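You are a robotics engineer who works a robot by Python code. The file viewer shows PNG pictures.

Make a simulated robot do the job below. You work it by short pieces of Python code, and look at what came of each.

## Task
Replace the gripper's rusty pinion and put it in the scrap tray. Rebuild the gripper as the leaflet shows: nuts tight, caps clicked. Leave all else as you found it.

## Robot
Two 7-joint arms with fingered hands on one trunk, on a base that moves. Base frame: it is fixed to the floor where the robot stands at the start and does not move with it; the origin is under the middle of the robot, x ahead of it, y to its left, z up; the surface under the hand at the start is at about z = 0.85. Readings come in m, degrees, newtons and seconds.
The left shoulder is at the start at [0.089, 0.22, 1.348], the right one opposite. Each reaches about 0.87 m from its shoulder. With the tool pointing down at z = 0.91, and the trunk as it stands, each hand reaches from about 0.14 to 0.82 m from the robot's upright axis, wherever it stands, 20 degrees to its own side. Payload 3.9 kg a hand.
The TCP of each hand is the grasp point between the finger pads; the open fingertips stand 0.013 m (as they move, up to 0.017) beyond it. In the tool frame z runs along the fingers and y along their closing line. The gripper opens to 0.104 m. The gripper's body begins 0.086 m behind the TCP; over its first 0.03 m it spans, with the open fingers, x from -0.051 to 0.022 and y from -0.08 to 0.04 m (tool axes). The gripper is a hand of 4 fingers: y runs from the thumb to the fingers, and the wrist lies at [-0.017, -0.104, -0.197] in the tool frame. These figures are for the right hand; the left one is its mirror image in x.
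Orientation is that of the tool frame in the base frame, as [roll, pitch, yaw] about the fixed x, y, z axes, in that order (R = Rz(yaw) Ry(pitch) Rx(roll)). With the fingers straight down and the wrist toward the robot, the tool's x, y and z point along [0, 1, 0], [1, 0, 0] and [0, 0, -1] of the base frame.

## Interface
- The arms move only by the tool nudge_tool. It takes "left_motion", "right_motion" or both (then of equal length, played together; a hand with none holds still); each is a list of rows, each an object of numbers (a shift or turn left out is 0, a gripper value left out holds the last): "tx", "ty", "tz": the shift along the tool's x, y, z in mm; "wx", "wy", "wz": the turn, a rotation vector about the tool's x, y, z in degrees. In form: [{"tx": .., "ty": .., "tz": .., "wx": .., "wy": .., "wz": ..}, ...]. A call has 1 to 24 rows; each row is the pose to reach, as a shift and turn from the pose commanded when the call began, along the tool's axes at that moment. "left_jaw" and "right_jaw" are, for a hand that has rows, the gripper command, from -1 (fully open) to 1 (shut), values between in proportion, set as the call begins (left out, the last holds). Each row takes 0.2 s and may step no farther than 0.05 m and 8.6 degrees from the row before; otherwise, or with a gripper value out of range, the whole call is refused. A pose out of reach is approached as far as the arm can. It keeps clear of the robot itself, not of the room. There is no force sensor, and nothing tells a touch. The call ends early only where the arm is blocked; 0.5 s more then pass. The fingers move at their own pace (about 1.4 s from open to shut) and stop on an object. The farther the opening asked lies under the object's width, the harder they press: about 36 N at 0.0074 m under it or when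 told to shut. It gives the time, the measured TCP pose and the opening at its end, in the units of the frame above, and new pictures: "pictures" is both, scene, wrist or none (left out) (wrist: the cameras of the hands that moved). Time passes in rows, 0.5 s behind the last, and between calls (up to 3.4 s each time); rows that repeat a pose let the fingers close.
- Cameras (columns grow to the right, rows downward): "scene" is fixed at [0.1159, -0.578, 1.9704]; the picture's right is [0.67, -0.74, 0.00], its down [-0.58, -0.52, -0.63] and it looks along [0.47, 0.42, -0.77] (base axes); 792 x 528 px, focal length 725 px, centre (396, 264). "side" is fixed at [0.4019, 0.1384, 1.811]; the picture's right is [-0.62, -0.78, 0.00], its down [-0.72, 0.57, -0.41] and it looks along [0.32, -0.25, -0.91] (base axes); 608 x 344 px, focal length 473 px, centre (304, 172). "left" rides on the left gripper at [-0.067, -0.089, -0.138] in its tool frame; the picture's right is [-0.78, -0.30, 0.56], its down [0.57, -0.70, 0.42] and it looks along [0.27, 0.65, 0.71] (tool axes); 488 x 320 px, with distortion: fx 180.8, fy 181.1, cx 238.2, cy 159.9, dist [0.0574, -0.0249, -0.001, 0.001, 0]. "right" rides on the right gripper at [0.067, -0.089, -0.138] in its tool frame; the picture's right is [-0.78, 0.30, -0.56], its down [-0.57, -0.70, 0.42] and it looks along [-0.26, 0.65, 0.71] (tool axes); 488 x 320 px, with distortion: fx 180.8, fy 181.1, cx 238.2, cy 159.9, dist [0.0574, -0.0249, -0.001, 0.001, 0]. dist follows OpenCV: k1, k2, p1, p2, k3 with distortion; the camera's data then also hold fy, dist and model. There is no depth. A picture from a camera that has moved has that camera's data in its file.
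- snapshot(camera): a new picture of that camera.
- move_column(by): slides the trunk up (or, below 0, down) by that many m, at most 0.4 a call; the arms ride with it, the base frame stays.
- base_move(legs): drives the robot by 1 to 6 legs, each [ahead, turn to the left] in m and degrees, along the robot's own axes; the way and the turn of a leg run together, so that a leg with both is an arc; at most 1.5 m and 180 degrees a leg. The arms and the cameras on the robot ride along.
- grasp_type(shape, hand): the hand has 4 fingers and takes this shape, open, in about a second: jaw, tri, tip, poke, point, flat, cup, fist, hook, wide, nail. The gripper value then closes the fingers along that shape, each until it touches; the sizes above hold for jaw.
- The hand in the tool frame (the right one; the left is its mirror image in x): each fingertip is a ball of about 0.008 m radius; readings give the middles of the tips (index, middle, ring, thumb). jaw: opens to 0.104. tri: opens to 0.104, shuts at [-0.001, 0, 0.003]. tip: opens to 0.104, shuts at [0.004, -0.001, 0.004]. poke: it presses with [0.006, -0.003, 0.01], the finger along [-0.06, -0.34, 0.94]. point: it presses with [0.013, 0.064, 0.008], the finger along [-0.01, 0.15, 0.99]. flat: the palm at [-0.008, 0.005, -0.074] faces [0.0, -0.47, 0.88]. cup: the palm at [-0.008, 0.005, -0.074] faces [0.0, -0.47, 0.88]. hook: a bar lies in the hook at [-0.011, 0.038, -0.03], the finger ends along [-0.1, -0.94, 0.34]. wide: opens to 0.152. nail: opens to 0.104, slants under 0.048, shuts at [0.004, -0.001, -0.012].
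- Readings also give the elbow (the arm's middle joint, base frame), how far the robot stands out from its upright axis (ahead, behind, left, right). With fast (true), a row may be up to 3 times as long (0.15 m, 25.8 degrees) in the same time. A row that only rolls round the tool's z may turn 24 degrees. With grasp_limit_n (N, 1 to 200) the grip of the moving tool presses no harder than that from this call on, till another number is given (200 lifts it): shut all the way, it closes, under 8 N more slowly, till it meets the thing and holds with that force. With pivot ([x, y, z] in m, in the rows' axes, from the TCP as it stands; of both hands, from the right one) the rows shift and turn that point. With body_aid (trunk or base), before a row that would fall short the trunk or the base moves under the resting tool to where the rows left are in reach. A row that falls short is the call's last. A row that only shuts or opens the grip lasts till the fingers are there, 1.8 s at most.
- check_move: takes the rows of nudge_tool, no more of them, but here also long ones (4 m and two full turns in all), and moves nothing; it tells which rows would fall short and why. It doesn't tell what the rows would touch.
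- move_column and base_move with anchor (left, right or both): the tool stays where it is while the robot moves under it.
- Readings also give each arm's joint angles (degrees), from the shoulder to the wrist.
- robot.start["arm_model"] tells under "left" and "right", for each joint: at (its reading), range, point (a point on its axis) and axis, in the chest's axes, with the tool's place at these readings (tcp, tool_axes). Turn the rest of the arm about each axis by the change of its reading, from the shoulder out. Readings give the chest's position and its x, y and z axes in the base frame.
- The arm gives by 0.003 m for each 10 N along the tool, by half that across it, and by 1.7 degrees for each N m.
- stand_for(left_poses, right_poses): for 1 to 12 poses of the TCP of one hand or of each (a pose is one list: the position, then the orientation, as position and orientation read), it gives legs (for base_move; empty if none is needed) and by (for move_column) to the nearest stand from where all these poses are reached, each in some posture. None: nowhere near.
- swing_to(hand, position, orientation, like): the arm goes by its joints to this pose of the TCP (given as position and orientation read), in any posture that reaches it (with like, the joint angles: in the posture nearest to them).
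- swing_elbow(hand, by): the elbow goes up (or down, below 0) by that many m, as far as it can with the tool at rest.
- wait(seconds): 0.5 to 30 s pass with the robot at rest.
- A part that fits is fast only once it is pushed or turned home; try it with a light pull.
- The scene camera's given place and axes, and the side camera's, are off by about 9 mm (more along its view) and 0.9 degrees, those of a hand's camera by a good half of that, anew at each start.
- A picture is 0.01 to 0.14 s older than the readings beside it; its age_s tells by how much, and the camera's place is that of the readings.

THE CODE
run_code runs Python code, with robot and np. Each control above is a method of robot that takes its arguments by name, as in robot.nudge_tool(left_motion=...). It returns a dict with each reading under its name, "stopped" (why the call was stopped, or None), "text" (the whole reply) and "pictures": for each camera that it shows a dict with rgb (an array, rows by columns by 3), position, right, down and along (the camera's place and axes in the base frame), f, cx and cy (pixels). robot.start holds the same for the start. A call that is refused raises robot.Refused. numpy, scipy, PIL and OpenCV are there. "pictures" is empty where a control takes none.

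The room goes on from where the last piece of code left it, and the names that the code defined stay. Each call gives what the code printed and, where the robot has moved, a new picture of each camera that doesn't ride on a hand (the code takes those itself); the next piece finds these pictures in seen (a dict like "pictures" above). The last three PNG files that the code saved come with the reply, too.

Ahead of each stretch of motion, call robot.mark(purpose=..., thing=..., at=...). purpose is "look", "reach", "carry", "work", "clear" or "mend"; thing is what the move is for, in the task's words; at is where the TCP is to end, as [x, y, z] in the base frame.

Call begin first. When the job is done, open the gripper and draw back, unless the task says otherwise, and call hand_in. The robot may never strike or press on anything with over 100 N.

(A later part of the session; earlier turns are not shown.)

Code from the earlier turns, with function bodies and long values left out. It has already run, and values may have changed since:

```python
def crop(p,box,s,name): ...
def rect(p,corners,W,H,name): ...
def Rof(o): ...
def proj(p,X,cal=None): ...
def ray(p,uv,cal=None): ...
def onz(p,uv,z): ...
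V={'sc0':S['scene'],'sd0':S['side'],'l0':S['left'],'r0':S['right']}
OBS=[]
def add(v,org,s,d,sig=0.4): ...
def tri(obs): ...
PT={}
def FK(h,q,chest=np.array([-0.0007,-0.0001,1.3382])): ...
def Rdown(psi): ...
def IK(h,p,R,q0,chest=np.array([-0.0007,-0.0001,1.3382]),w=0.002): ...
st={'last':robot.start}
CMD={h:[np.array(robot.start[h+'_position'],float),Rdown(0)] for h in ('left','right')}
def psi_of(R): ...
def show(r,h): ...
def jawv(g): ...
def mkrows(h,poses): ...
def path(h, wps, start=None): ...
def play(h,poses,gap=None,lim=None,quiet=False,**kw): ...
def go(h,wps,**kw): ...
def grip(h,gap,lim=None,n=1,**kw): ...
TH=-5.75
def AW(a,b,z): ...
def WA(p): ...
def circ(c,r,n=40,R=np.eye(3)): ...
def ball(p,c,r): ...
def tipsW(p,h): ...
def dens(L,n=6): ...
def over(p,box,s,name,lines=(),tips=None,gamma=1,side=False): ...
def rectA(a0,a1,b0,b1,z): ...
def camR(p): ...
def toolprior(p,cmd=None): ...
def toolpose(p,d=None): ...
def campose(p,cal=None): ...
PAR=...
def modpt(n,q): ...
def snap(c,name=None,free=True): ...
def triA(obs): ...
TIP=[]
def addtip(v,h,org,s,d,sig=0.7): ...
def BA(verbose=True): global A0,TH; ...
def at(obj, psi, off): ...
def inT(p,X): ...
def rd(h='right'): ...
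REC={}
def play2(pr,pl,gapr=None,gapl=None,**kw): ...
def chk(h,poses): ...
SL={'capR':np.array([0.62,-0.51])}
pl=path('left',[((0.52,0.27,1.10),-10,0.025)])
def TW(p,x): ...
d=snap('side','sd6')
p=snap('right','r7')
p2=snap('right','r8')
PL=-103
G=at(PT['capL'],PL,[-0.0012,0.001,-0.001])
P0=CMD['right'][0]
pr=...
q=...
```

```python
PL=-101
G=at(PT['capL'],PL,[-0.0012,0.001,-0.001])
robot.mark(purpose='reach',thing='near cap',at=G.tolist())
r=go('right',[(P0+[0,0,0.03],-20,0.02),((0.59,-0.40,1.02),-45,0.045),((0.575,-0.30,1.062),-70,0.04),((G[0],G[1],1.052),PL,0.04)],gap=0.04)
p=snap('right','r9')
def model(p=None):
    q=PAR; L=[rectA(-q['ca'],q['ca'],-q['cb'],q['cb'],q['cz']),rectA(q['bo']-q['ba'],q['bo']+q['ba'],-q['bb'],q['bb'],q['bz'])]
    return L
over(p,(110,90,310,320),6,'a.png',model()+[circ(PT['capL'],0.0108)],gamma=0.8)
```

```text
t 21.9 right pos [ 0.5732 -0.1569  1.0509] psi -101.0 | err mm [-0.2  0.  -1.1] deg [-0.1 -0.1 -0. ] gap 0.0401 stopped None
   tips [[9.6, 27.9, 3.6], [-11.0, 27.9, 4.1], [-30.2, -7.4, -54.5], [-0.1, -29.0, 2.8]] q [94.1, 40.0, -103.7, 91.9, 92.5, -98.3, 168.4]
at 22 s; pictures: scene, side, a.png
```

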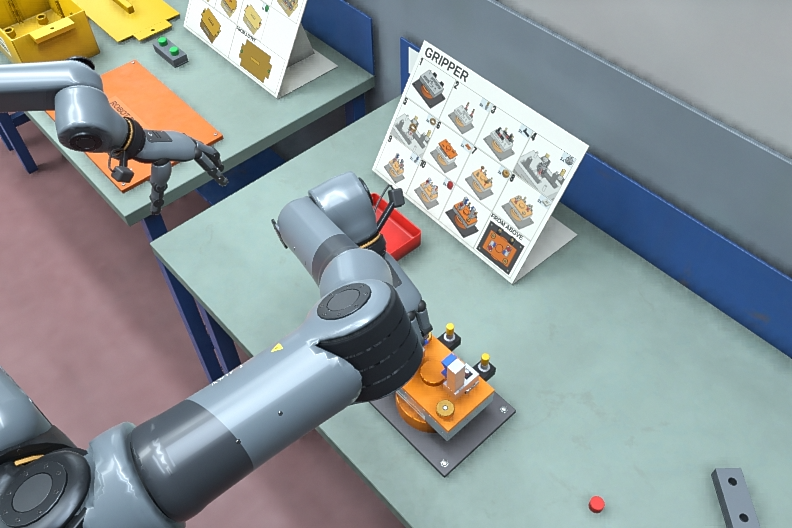

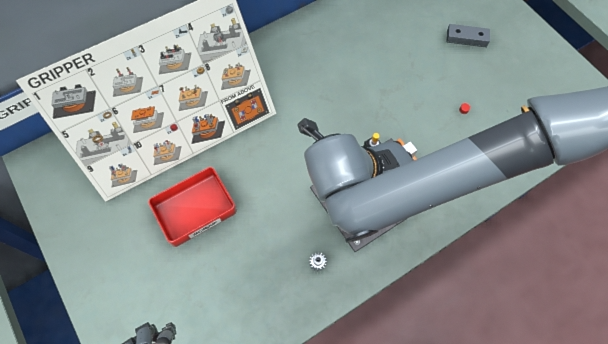

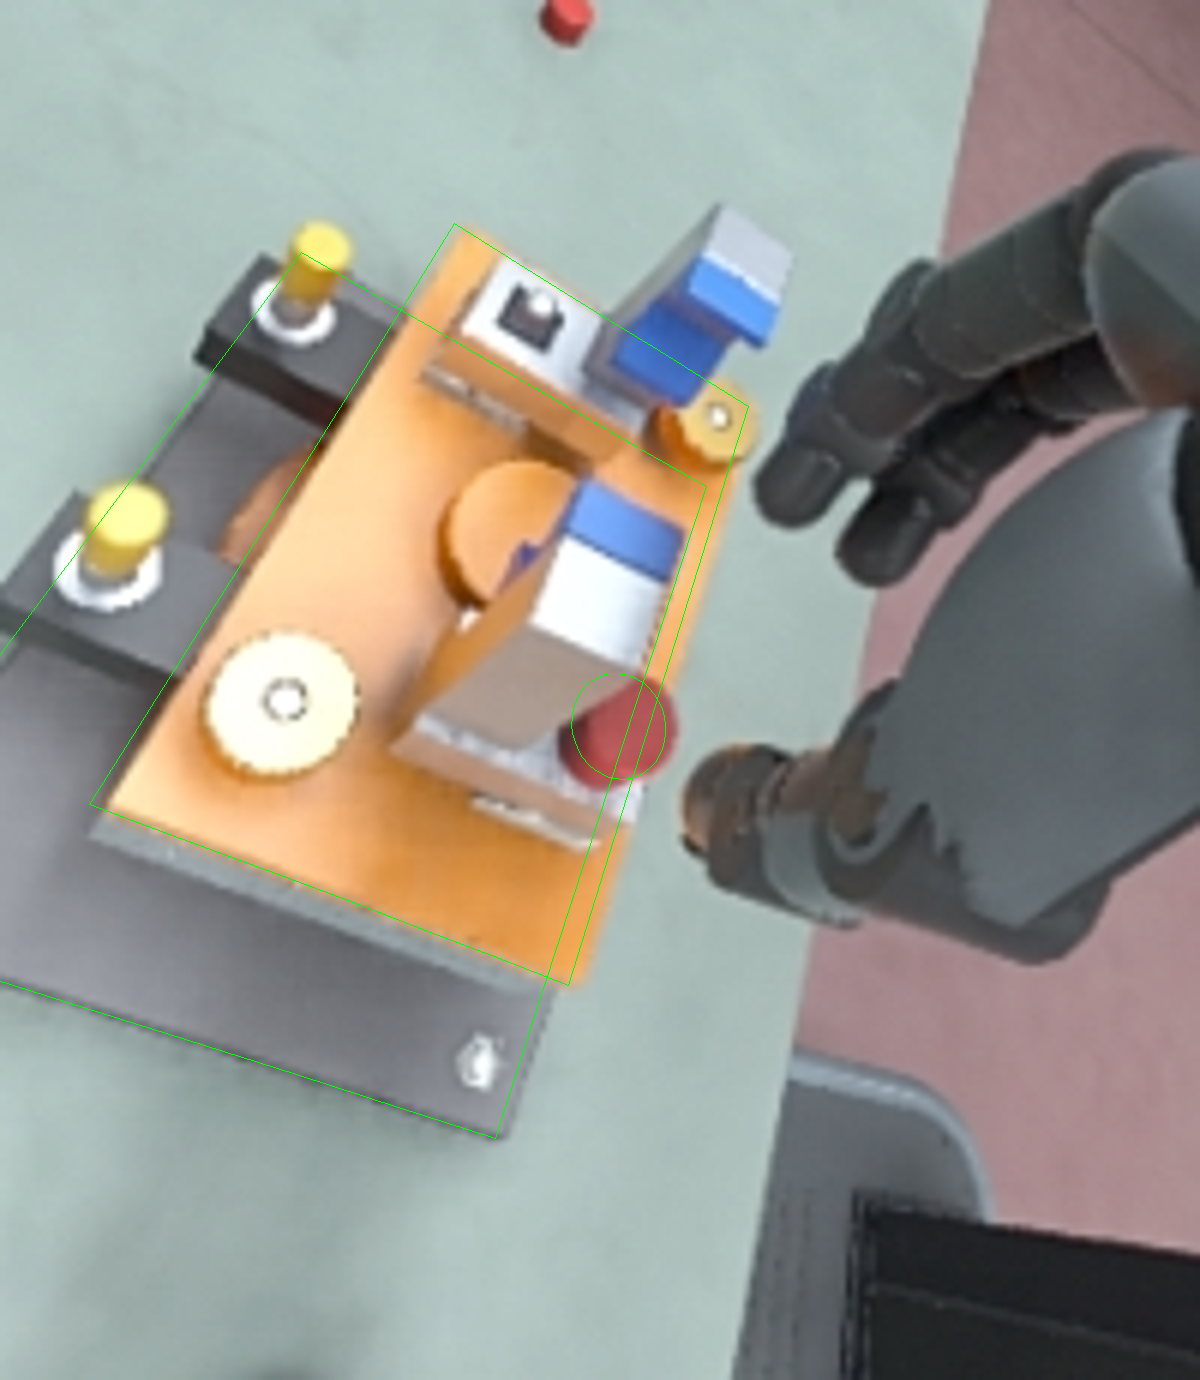

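```python
add('r9',(110,90),6,dict(cFR=(462,226),cFL=(103,806),cNL=(582,989),bNL=(504,1140),tNL=(478,1062),nutL=(285,699),nutR=(718,417),sL=(128,513),sR=(322,245),capL=(632,728),jLbF=(588,478),jLbN=(686,529),jLFR=(561,532),jLNR=(668,583),jLFL=(528,623),jLNL=(640,668),jRFR=(724,203),jRNR=(795,254),jRFL=(700,252),jRNL=(779,305),jRbF=(686,283),jRbN=(767,338),capRt=(572,15)),0.4)
add('r8',(200,150),9,dict(capRt=(393,401)),0.4)
addtip('r8','right',(200,150),9,{0:(378,203),1:(508,291)},0.6)
BA()
print(inT(V['r9'],PT['capL']),PT['capL'])
```

```text
rms 0.78 TH -5.88
scene [-5.8 -0.8 10.6] [-0.26 -0.52  0.68] sd [2.9 2.5 3. ]
side [-2.2  3.2  5.4] [-0.38 -0.05  0.12] sd [2.3 2.5 2.4]
left [2.  0.4 2.4] [-0.09 -0.03 -0.04] sd [0.9 0.9 0.9]
right [-3.1 -1.2 -4.1] [-0.26 -0.25  0.52] sd [0.5 0.5 0.7]
l0 [-0.  0. -0.]; r0 [ 0.1 -0.8  0.4]; r1 [ 0.  -0.2  0.1]; r2 [0.1 0.4 0.4]; r3 [-0.4  0.2 -0.4]; r9 [ 0.3  0.  -0.2]; r8 [-0.1  0.1 -0.2]; 
x0=593.8±0.3 y0=-205.9±0.3 th=-102.7±2.6 ba=84.1±0.3 bb=109.2±0.4 bz=857.0±1.2 ta=70.1±0.3 tb=95.1±0.3 tz=859.1±1.2 ca=52.0±0.2 cb=85.0±0.3 cz=940.3±0.9 na=34.2±0.2 nb=60.1±0.3 nz=957.4±0.9 ka=27.6±0.2 kbL=45.4±0.3 kbR=45.7±0.3 kz=983.9±0.8 ja0=-8.6±0.1 ja1=12.5±0.1 jo=10.0±0.3 ji=-7.5±0.3 jp=-19.1±0.3 jz=1028.5±0.7 sa=76.8±0.4 sb=40.0±0.3 sz=959.4±1.0 bo=5.0±0.3
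{'capRt': [622.4, -513.7, 859.3], 'lfBL': [941.7, 256.9, 854.0], 'lfBR': [887.6, -161.0, 853.6], 'lfTL': [1090.6, 237.2, 1115.8], 'lfTR': [1036.7, -180.1, 1115.1], 'pin': [557.2, -16.1, 875.7]}
bad [('l0', 'jLNL', 1.3), ('r1', 'cNR', 1.4), ('r2', 'jLbN', 1.0), ('r2', 'jLbF', 1.0), ('r3', 'jRbF', 1.3), ('r3', 'jRNL', 1.3), ('r3', 'jRFL', 1.2), ('r3', 'jRFR', 1.3), ('r3', 'jLNL', 1.1), ('r9', 'jLFR', 0.9), ('r9', 'jLNL', 1.1), ('r9', 'capRt', 1.1)]
[-2.8  1.3 66.8] [ 0.5711 -0.1579  0.9839]
at 22 s; pictures: none, as the robot has not moved
```

```python
for v in('r3','r9','r2'):
    print(v,[(o[1],np.round(o[2]-proj(V[v],PT[o[1]]),1).tolist()) for o in OBS if o[0]==v and o[1] in PT])
print([(t[0],t[2],np.round(t[3]-proj(V[t[0]],(toolpose(V[t[0]])[0]+toolpose(V[t[0]])[1]@V[t[0]][t[1]+'_'][2][t[2]]) if V[t[0]]['cam']==t[1] else tipsW(V[t[0]],t[1])[t[2]]),1).tolist()) for t in TIP])
```

```text
r3 [('bNL', [0.6, -0.1]), ('tNL', [-0.1, -0.0]), ('nutL', [0.1, -0.1]), ('nutR', [-0.2, 0.5]), ('jRbN', [0.1, 0.5]), ('jRbF', [1.3, -0.5]), ('jRNL', [-1.1, 0.7]), ('jRFL', [0.8, -0.8]), ('jRNR', [-0.5, 0.6]), ('jRFR', [0.8, -1.0]), ('cFR', [0.0, -0.5]), ('capR', [0.0, 0.1]), ('bNR', [0.0, 0.7]), ('bFR', [0.2, -0.5]), ('tNR', [-0.3, -0.1]), ('tFR', [-0.3, -0.2]), ('cNL', [0.2, 0.3]), ('cNR', [-0.3, -0.1]), ('pin', [-0.4, 0.2]), ('jLNL', [1.0, 0.4]), ('lfTL', [-0.2, 0.2]), ('capL', [-0.1, -0.7])]
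r9 [('cFR', [-0.1, -0.1]), ('cFL', [-0.0, 0.1]), ('cNL', [0.4, 0.4]), ('bNL', [0.1, 0.0]), ('tNL', [-0.4, -0.2]), ('nutL', [0.4, -0.1]), ('nutR', [-0.0, 0.1]), ('sL', [0.1, -0.0]), ('sR', [-0.3, 0.0]), ('capL', [0.1, 0.3]), ('jLbF', [-0.0, -0.0]), ('jLbN', [0.0, -0.6]), ('jLFR', [-0.9, 0.2]), ('jLNR', [-0.1, -0.5]), ('jLFL', [-0.3, 0.6]), ('jLNL', [0.1, -1.1]), ('jRFR', [0.7, 0.4]), ('jRNR', [0.1, 0.3]), ('jRFL', [0.0, 0.0]), ('jRNL', [0.2, 0.2]), ('jRbF', [0.1, -0.9]), ('jRbN', [0.1, -0.4]), ('capRt', [0.0, 1.1])]
r2 [('bNL', [0.4, -0.4]), ('bFR', [0.0, -0.1]), ('tNL', [0.0, -0.0]), ('tFR', [-0.0, -0.2]), ('cNL', [0.4, -0.0]), ('cNR', [0.4, 0.7]), ('cFR', [0.6, 0.3]), ('capL', [-0.2, 0.0]), ('nutL', [0.3, 0.4]), ('nutR', [0.0, 0.2]), ('pin', [0.0, -0.2]), ('jLNL', [0.2, -0.2]), ('jLFL', [0.2, 0.1]), ('jLNR', [-0.6, -0.0]), ('jLFR', [-0.4, 0.0]), ('jLbN', [-1.0, -0.1]), ('jLbF', [-0.9, 0.1]), ('jRbN', [-0.0, -0.5]), ('jRbF', [0.3, 0.0]), ('jRNL', [-0.6, 0.0]), ('jRFL', [0.1, 0.2]), ('jRNR', [-0.7, 0.3]), ('jRFR', [0.4, -0.2]), ('capR', [-0.7, -0.8])]
[('r2', 0, [0.0, -0.5]), ('r2', 1, [0.1, 0.3]), ('r2', 3, [-0.5, -1.1]), ('l0', 0, [0.4, -0.4]), ('l0', 1, [-0.7, 0.7]), ('sc0', 0, [0.7, 0.1]), ('sc0', 3, [-0.6, 0.6]), ('sd0', 0, [-0.0, -0.6]), ('sd0', 3, [0.1, 0.2]), ('r8', 0, [0.0, 0.2]), ('r8', 1, [0.8, 0.5])]
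at 22 s; pictures: none, as the robot has not moved
```

```python
OBS[:]=[(o[0],o[1],o[2],0.9 if o[1][0]=='j' else o[3]) for o in OBS]
BA(False); print(' '.join('%s=%.1f'%(k,v*1000) for k,v in PAR.items())); print(PT['capRt'],inT(V['r3'],PT['capR']),inT(V['r9'],PT['capL']),V['r9']['d'])
def offs(p): return toolpose(p)[0]-CMD[p['cam']][0]
print(offs(V['r9']))
G=at(PT['capL'],PL,[-0.0012,0.0015,-0.0015]); G[:2]-=0.5*offs(V['r9'])[:2]; print(G)
r=go('right',[(G+[0,0,0.052],PL,0.02),(G+[0,0,0.012],PL,0.016),(G,PL,0.006)])
p=snap('right','r10')
over(p,(150,110,290,260),6.5,'a.png',model()+[circ(PT['capL'],0.0108),circ(PT['capL']-[0,0,0.013],0.0108),circ(PT['nutL'],0.004)],tips='right',gamma=0.7,side=True)
print(inT(p,PT['capL']))
```

```text
x0=593.9 y0=-205.9 th=-102.6 ba=84.2 bb=109.2 bz=857.0 ta=70.1 tb=95.1 tz=859.1 ca=52.1 cb=85.0 cz=940.4 na=34.3 nb=60.1 nz=957.5 ka=27.6 kbL=45.5 kbR=45.6 kz=984.0 ja0=-8.6 ja1=12.5 jo=10.0 ji=-7.5 jp=-19.1 jz=1028.5 sa=76.8 sb=40.0 sz=959.5 bo=5.0
[ 0.6222 -0.5134  0.8597] [-0.4  1.5 -3.2] [-2.9  1.2 66.7] [ 0.0003  0.     -0.0002 -0.0009 -0.0004  0.0004]
[ 0.0005 -0.0001 -0.0013]
[ 0.5723 -0.1565  0.9825]
t 23.6 right pos [ 0.5735 -0.1556  0.9817] psi -100.9 | err mm [ 1.2  0.9 -0.8] deg [-0.1 -0.1  0.1] gap 0.0401 stopped None
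   tips [[9.6, 27.9, 3.6], [-11.0, 27.9, 4.1], [-30.2, -7.4, -54.5], [-0.1, -29.0, 2.8]] q [87.7, 34.6, -106.6, 86.1, 88.3, -93.0, 169.2]
[-1.8  2.8 -2.3]
at 24 s; pictures: scene, side, a.png
```

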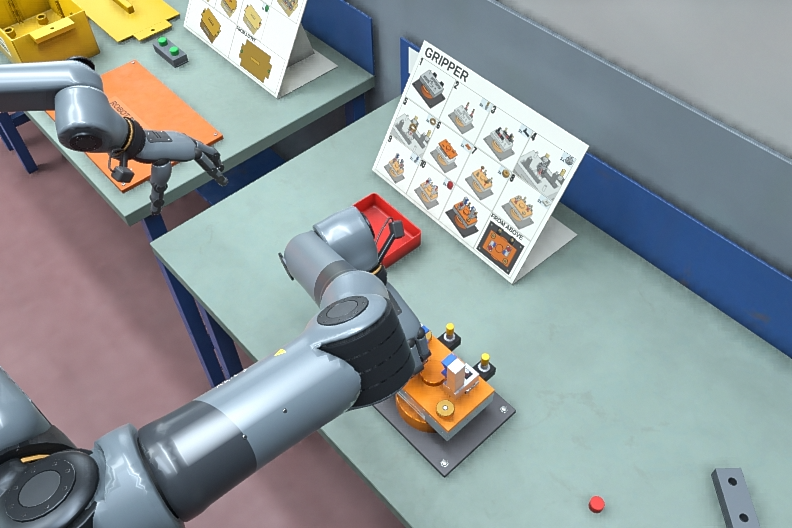

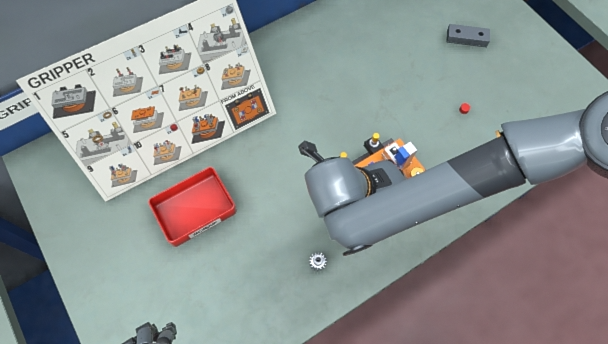

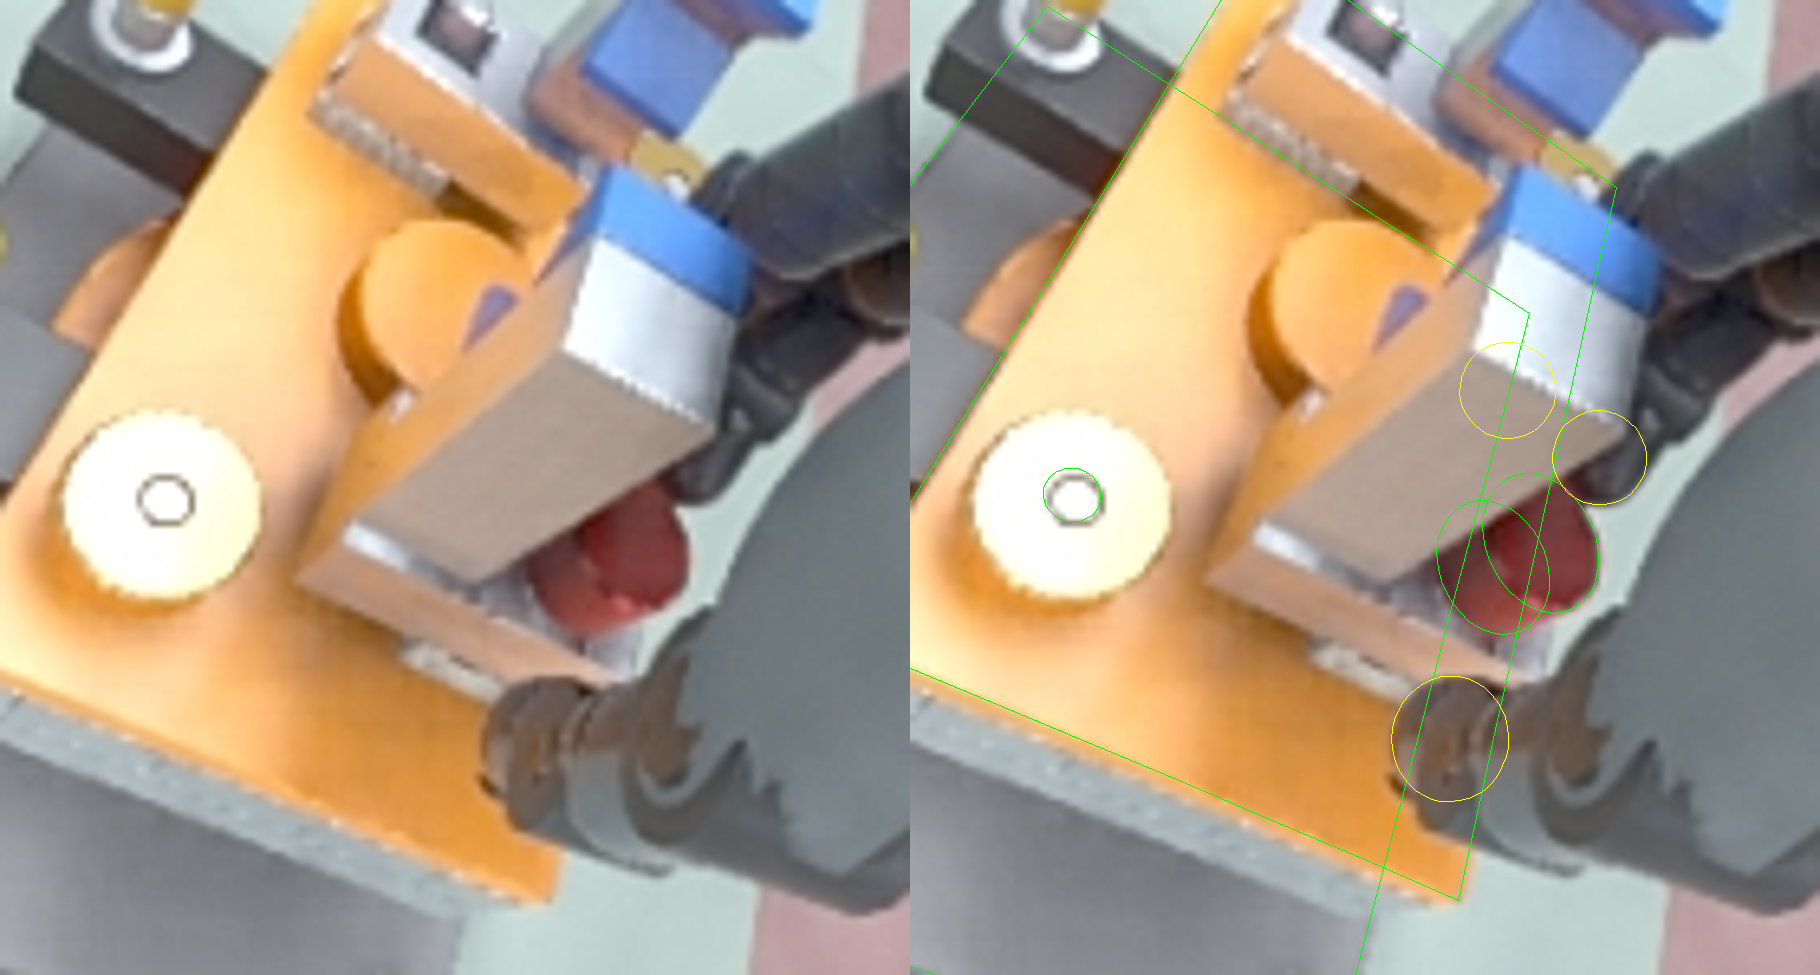

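```python
add('r10',(150,110),6.5,dict(nutL=(166,500),cNL=(554,901)),0.4)
G=CMD['right'][0]+Rdown(PL)@np.array([-0.0006,0.001,0.0])
r=play('right',[(G,Rdown(PL))]*6,gap=0,lim=14)
p=snap('right','r11',free=False)
REC['capL_on']=(CMD['right'][0].copy(),CMD['right'][1].copy())
assert 0.012<r['right_finger_gap']<0.022
robot.mark(purpose='work',thing='near cap',at=(G+[0,0,0.025]).tolist())
r=go('right',[(G+[0,0,0.009],None,0.0015),(G+[0,0,0.025],None,0.005)])
p2=snap('right','r12')
over(p,(180,130,290,260),7.5,'a.png',[circ(PT['capL'],0.0108),circ(PT['capL']-[0,0,0.013],0.0108)],tips='right',gamma=0.6,side=True)
over(p2,(170,140,290,270),7,'b.png',[circ(TW(p2,(-1.2,2.3,-1.2)),0.0108),circ(TW(p2,(-1.2,2.3,11.8)),0.0108)],tips='right',gamma=0.6,side=True)
```

```text
t 25.2 right pos [ 0.5725 -0.1571  0.9808] psi -101.0 | err mm [ 1.   0.3 -1.7] deg [-0.1 -0.1 -0. ] gap 0.0187 stopped None
   tips [[8.5, 15.1, 4.0], [-10.1, 18.2, 2.4], [-29.4, -7.0, -55.2], [0.7, -16.5, 1.6]] q [87.8, 34.9, -106.7, 86.5, 88.2, -92.9, 169.4]
t 27.6 right pos [ 0.5721 -0.1574  1.007 ] psi -100.9 | err mm [ 0.6 -0.  -0.5] deg [-0.  -0.1  0.1] gap 0.0132 stopped None
   tips [[7.2, 10.2, 3.5], [-10.8, 13.5, 2.4], [-30.5, -4.7, -64.6], [-0.3, -12.0, 1.9]] q [90.7, 36.7, -106.4, 89.0, 90.3, -94.2, 169.3]
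at 28 s; pictures: scene, side, a.png, b.png
```

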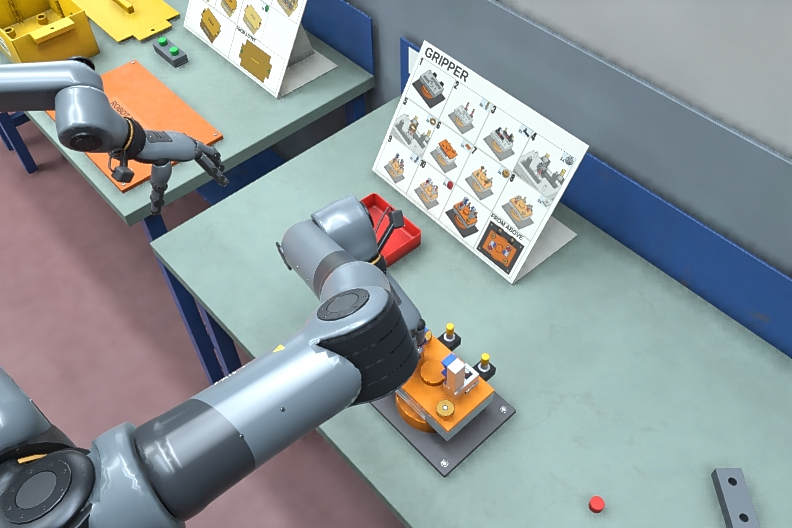

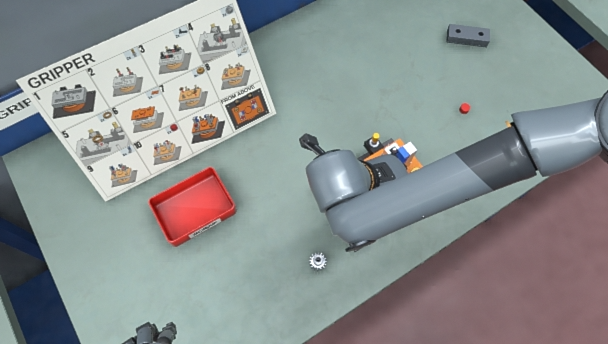

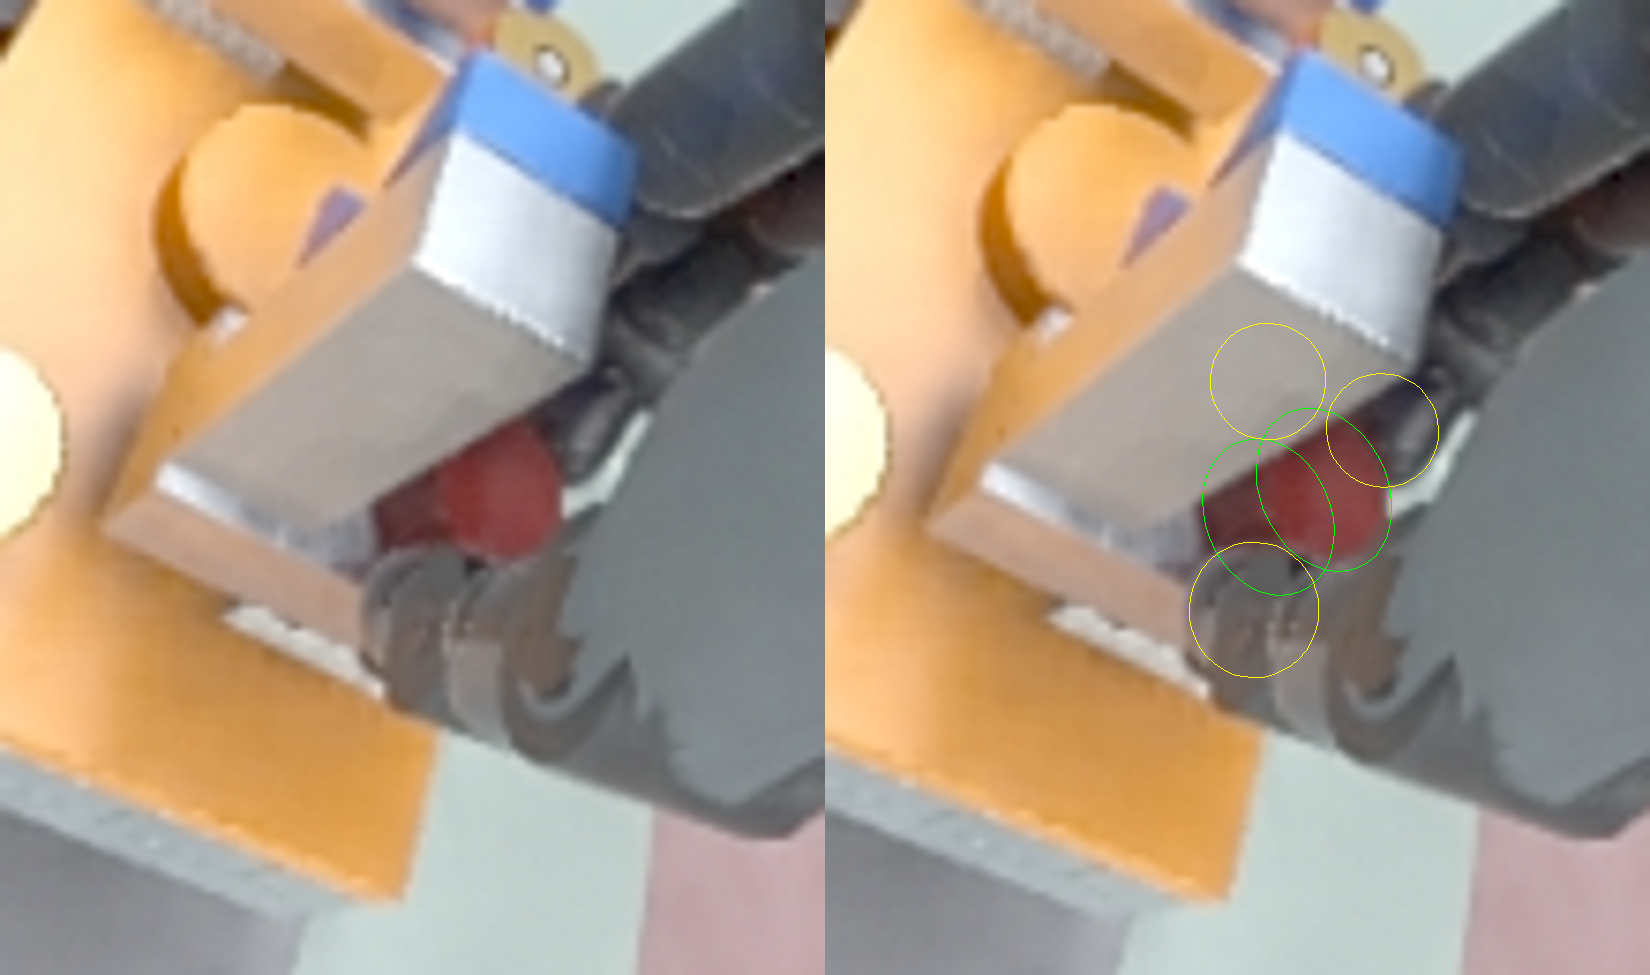

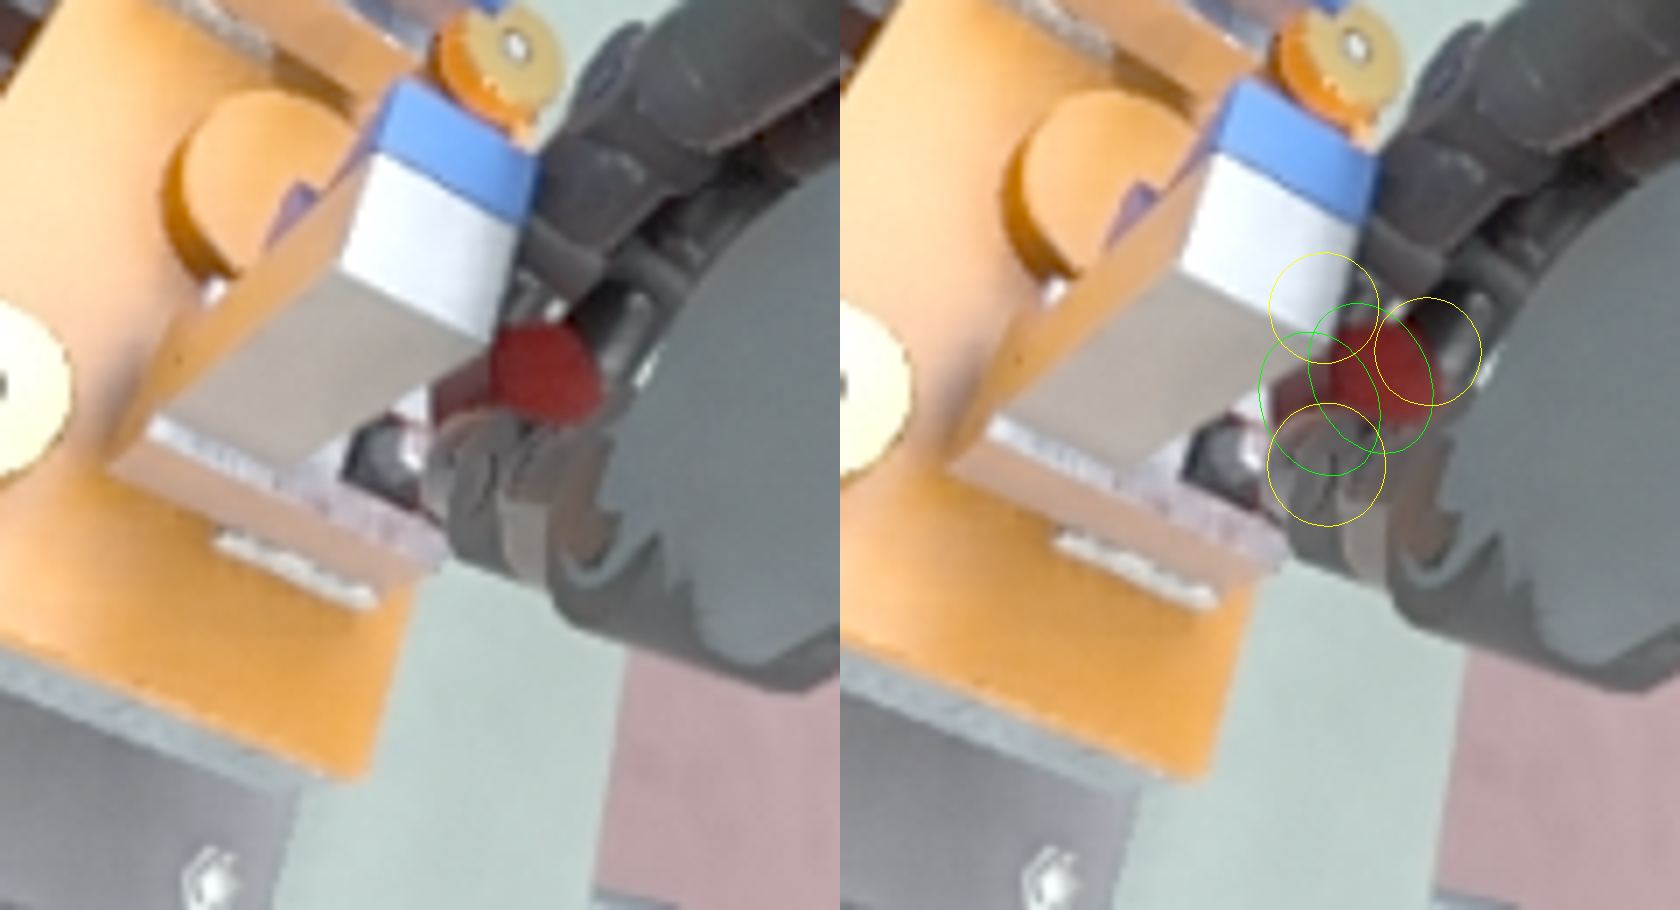

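```python
SL['capL']=np.array([0.64,0.05])
G=CMD['right'][0].copy()
robot.mark(purpose='carry',thing='near cap',at=[*SL['capL'],0.8625])
r=go('right',[(G+[-0.003,0,0.036],PL,0.02),((0.58,-0.08,1.045),-75,0.04),((0.63,0.03,0.95),-25,0.04),((*SL['capL'],0.885),-5,0.03)],lim=7)
p=snap('right','r13')
over(p,(200,150,290,250),9,'a.png',[circ(TW(p,(-1.2,2.3,-1.2)),0.0108),circ(TW(p,(-1.2,2.3,11.8)),0.0108)],tips='right',gamma=0.6,side=True)
```

```text
t 31.3 right pos [0.639  0.0496 0.8851] psi -4.9 | err mm [-1.  -0.4  0.1] deg [-0.2  0.   0.1] gap 0.0118 stopped None
   tips [[7.2, 10.2, 3.5], [-10.8, 13.5, 2.4], [-30.5, -4.7, -64.6], [0.2, -12.3, 2.1]] q [83.4, 12.8, -121.5, 68.3, 48.5, -45.2, 113.7]
at 31 s; pictures: scene, side, a.png
```

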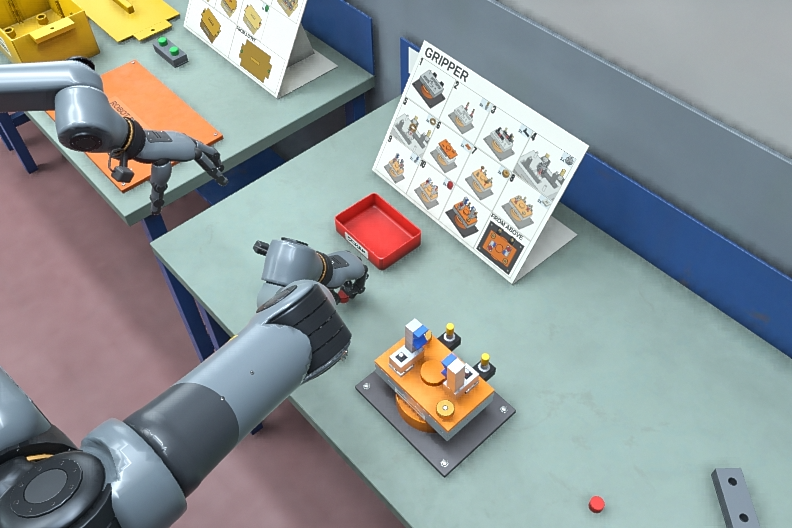

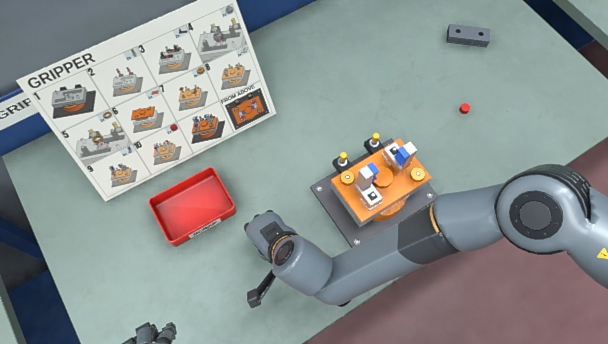

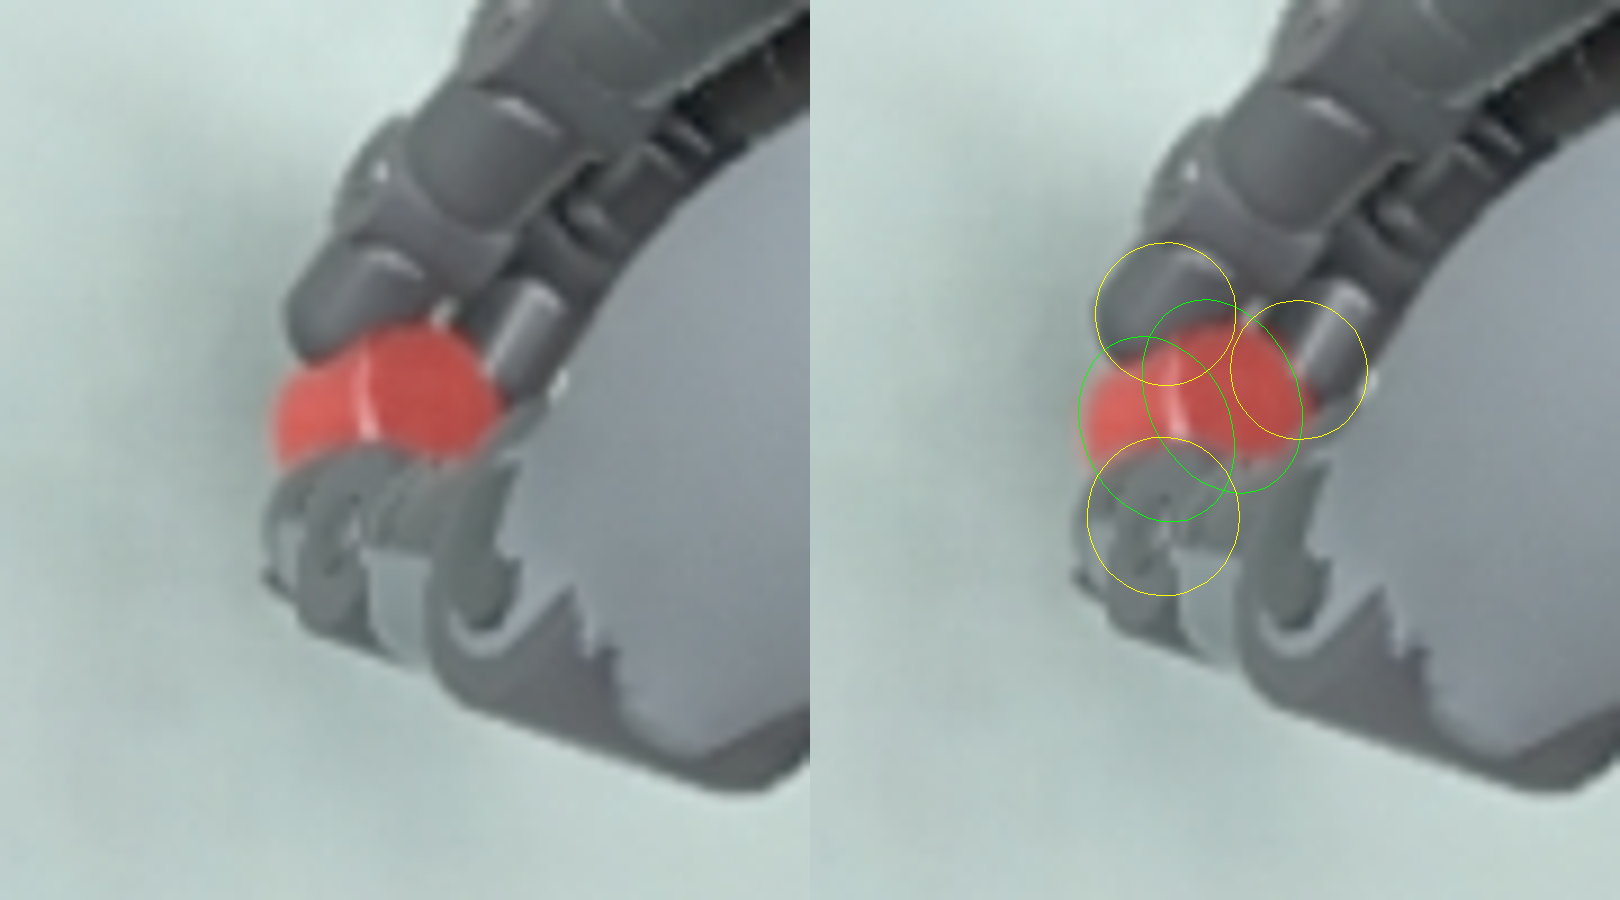

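```python
r=go('right',[((*SL['capL'],0.869),-5,0.008),((*SL['capL'],0.8628),-5,0.0031)])
robot.mark(purpose='clear',thing='near cap',at=[*SL['capL'],0.90])
r=grip('right',0.036)
REC['capL_tab']=(CMD['right'][0].copy(),CMD['right'][1].copy())
p=snap('right','r14')
over(p,(200,150,290,250),9,'a.png',[circ(TW(p,(-1.2,2.3,-1.2)),0.0108),circ(TW(p,(-1.2,2.3,11.8)),0.0108)],tips='right',gamma=0.6,side=True)
s=snap('scene','sc14'); d=snap('side','sd14')
crop(s,(370,305,500,435),9,'b.png')
```

```text
t 32.3 right pos [0.6396 0.0499 0.8632] psi -5.0 | err mm [-0.4 -0.1  0.4] deg [ 0.   0.2 -0. ] gap 0.0118 stopped None
   tips [[7.2, 10.2, 3.5], [-10.8, 13.5, 2.4], [-30.5, -4.7, -64.6], [0.2, -12.3, 2.1]] q [77.7, 10.9, -118.8, 62.4, 45.6, -45.1, 111.2]
t 34.0 right pos [0.6395 0.0499 0.8633] psi -5.0 | err mm [-0.5 -0.1  0.5] deg [ 0.   0.1 -0. ] gap 0.0387 stopped None
   tips [[9.3, 26.9, 4.4], [-10.5, 25.3, 2.8], [-30.2, -7.9, -54.4], [0.4, -27.3, 2.6]] q [77.7, 10.9, -118.9, 62.4, 45.5, -45.1, 111.3]
at 34 s; pictures: scene, side, a.png, b.png
```

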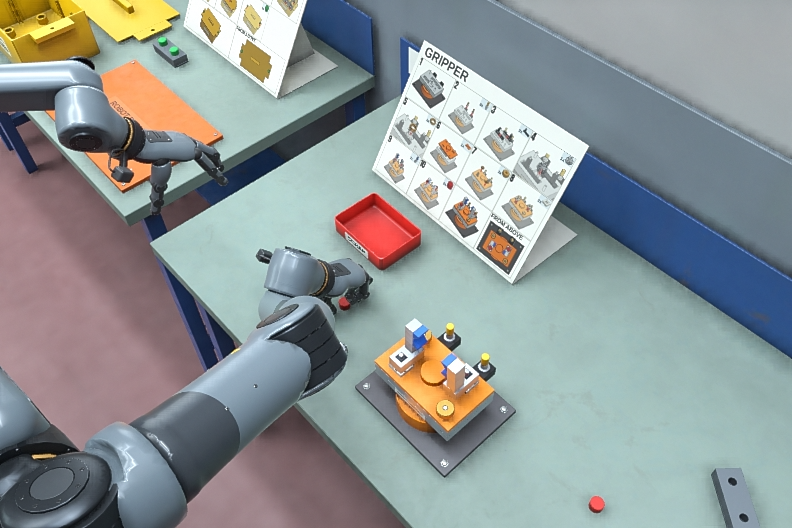

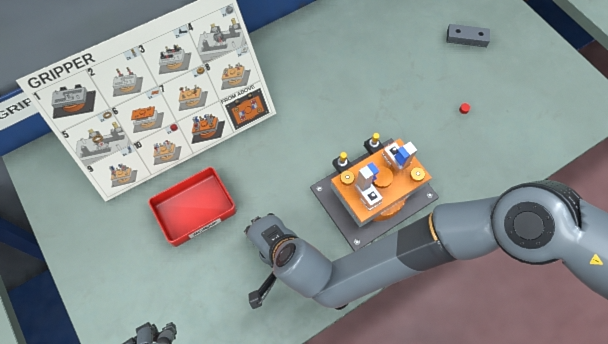

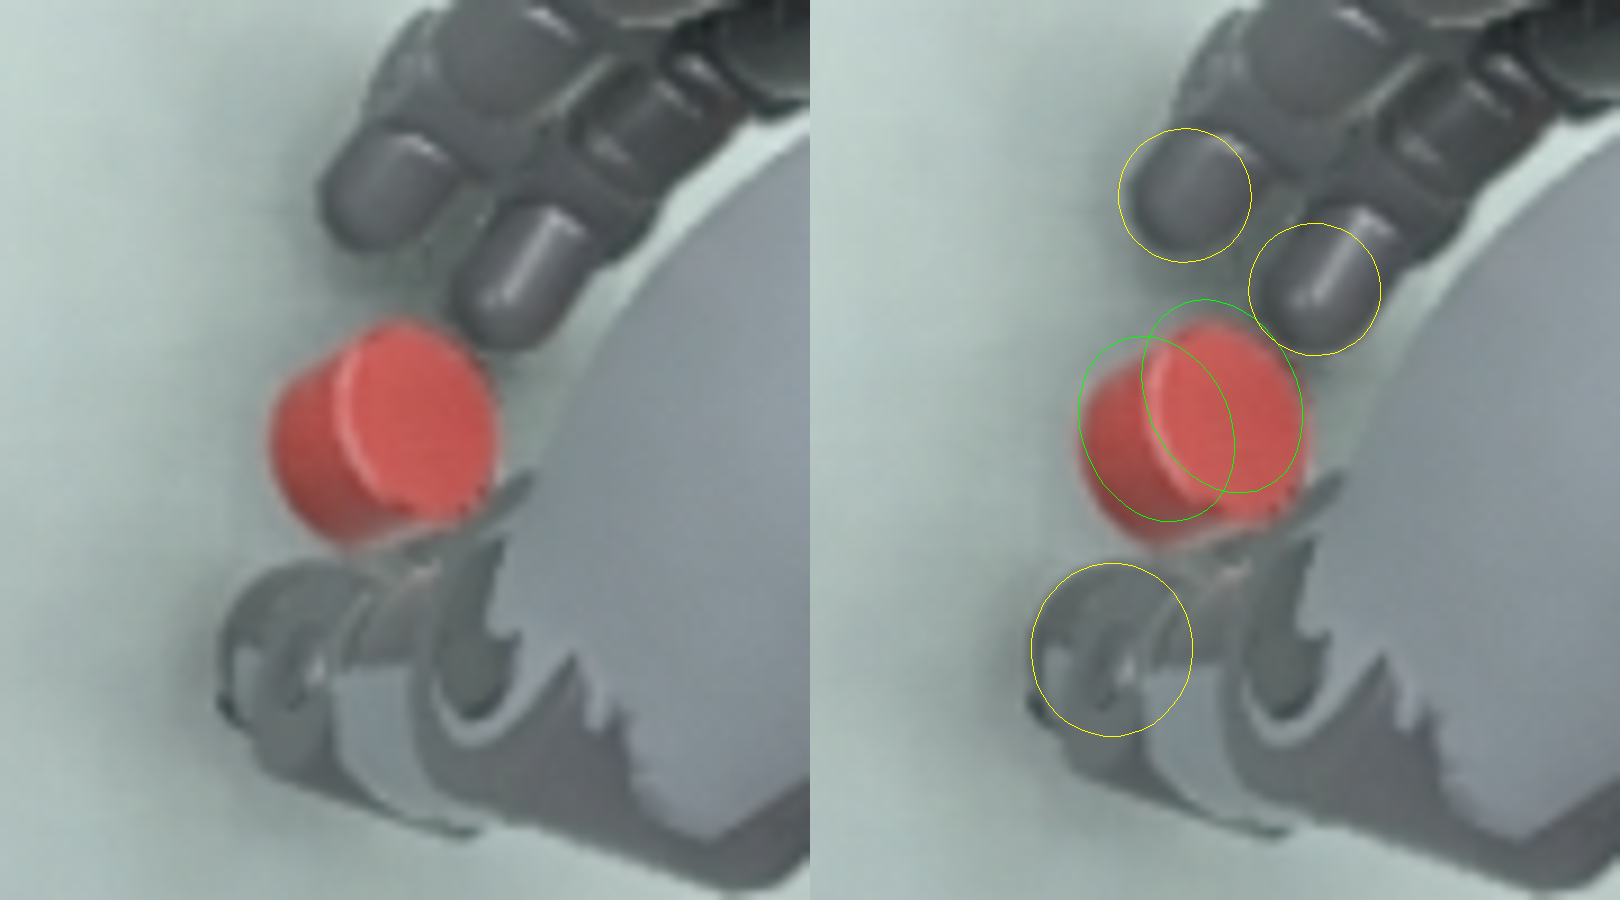

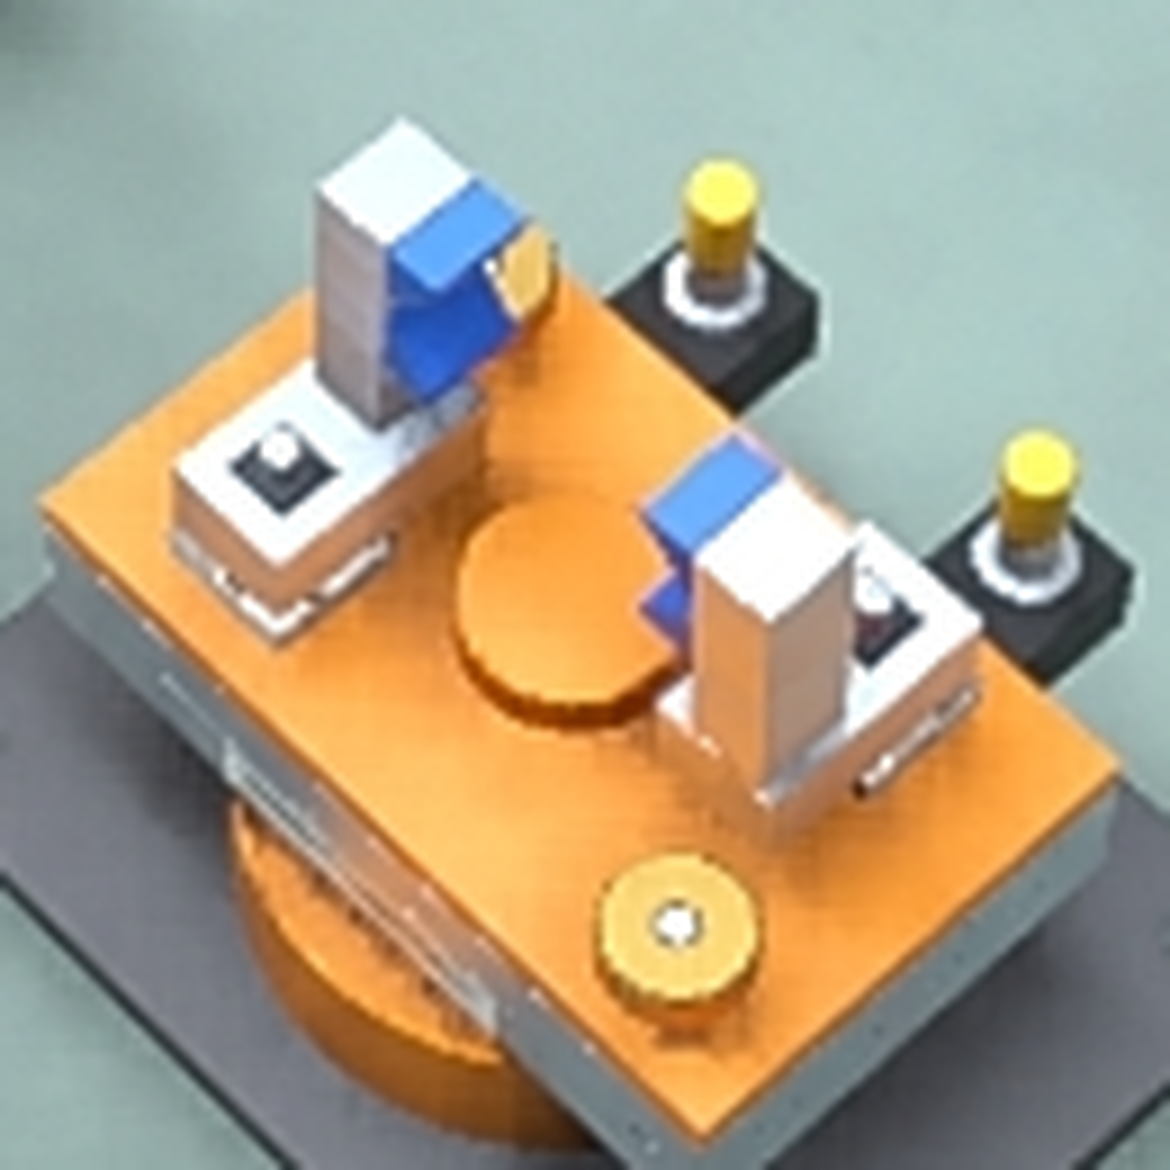

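```python
add('r14',(200,150),9,dict(capLt=(417,421)),0.4)
PJ=TH
JL=AW(0.002,PAR['kbL']+0.0005,PAR['jz'])
G=at(JL,PJ,[0.004,-0.001,-0.008]); print(G)
robot.mark(purpose='reach',thing='left jaw',at=G.tolist())
P0=CMD['right'][0]
r=go('right',[(P0+[0,0,0.03],-5,0.02),((0.62,-0.04,1.04),PJ,0.045),((G[0],G[1],1.06),PJ,0.04)])
r=robot.grasp_type(shape='tip',hand='right'); st['last']=r; show(r,'right')
r=go('right',[(G+[0,0,0.025],PJ,0.004)],gap=0.038)
p=snap('right','r15')
over(p,(110,90,310,320),6,'a.png',model(),tips='right',gamma=0.8)
```

```text
[ 0.6011 -0.1644  1.0205]
t 36.6 right pos [ 0.6007 -0.1639  1.0596] psi -6.0 | err mm [-0.4  0.5 -0.4] deg [ 0.3  0.2 -0.1] gap 0.0357 stopped None
   tips [[8.9, 25.4, 3.4], [-11.1, 26.0, 2.6], [-30.2, -7.9, -54.4], [0.4, -27.3, 2.6]] q [99.2, 65.5, -120.8, 116.5, 43.5, -47.3, 103.1]
t 37.5 right pos [ 0.6009 -0.1643  1.0597] psi -6.0 | err mm [-0.2  0.1 -0.3] deg [ 0.3  0.2 -0.1] gap 0.0908 stopped None
   tips [[11.5, 56.6, 3.0], [-11.4, -3.4, -42.9], [-30.2, -7.9, -54.4], [-0.1, -56.9, 2.3]] q [99.2, 65.5, -120.8, 116.4, 43.6, -47.3, 103.1]
t 38.9 right pos [ 0.6016 -0.1637  1.0457] psi -6.0 | err mm [0.5 0.7 0.2] deg [ 0.3  0.2 -0.1] gap 0.0417 stopped None
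   tips [[8.5, 26.2, 4.2], [-11.0, -4.7, -46.2], [-30.2, -7.9, -54.4], [0.1, -30.4, 2.3]] q [97.0, 64.3, -120.7, 115.2, 41.3, -47.0, 104.5]
at 39 s; pictures: scene, side, a.png
```

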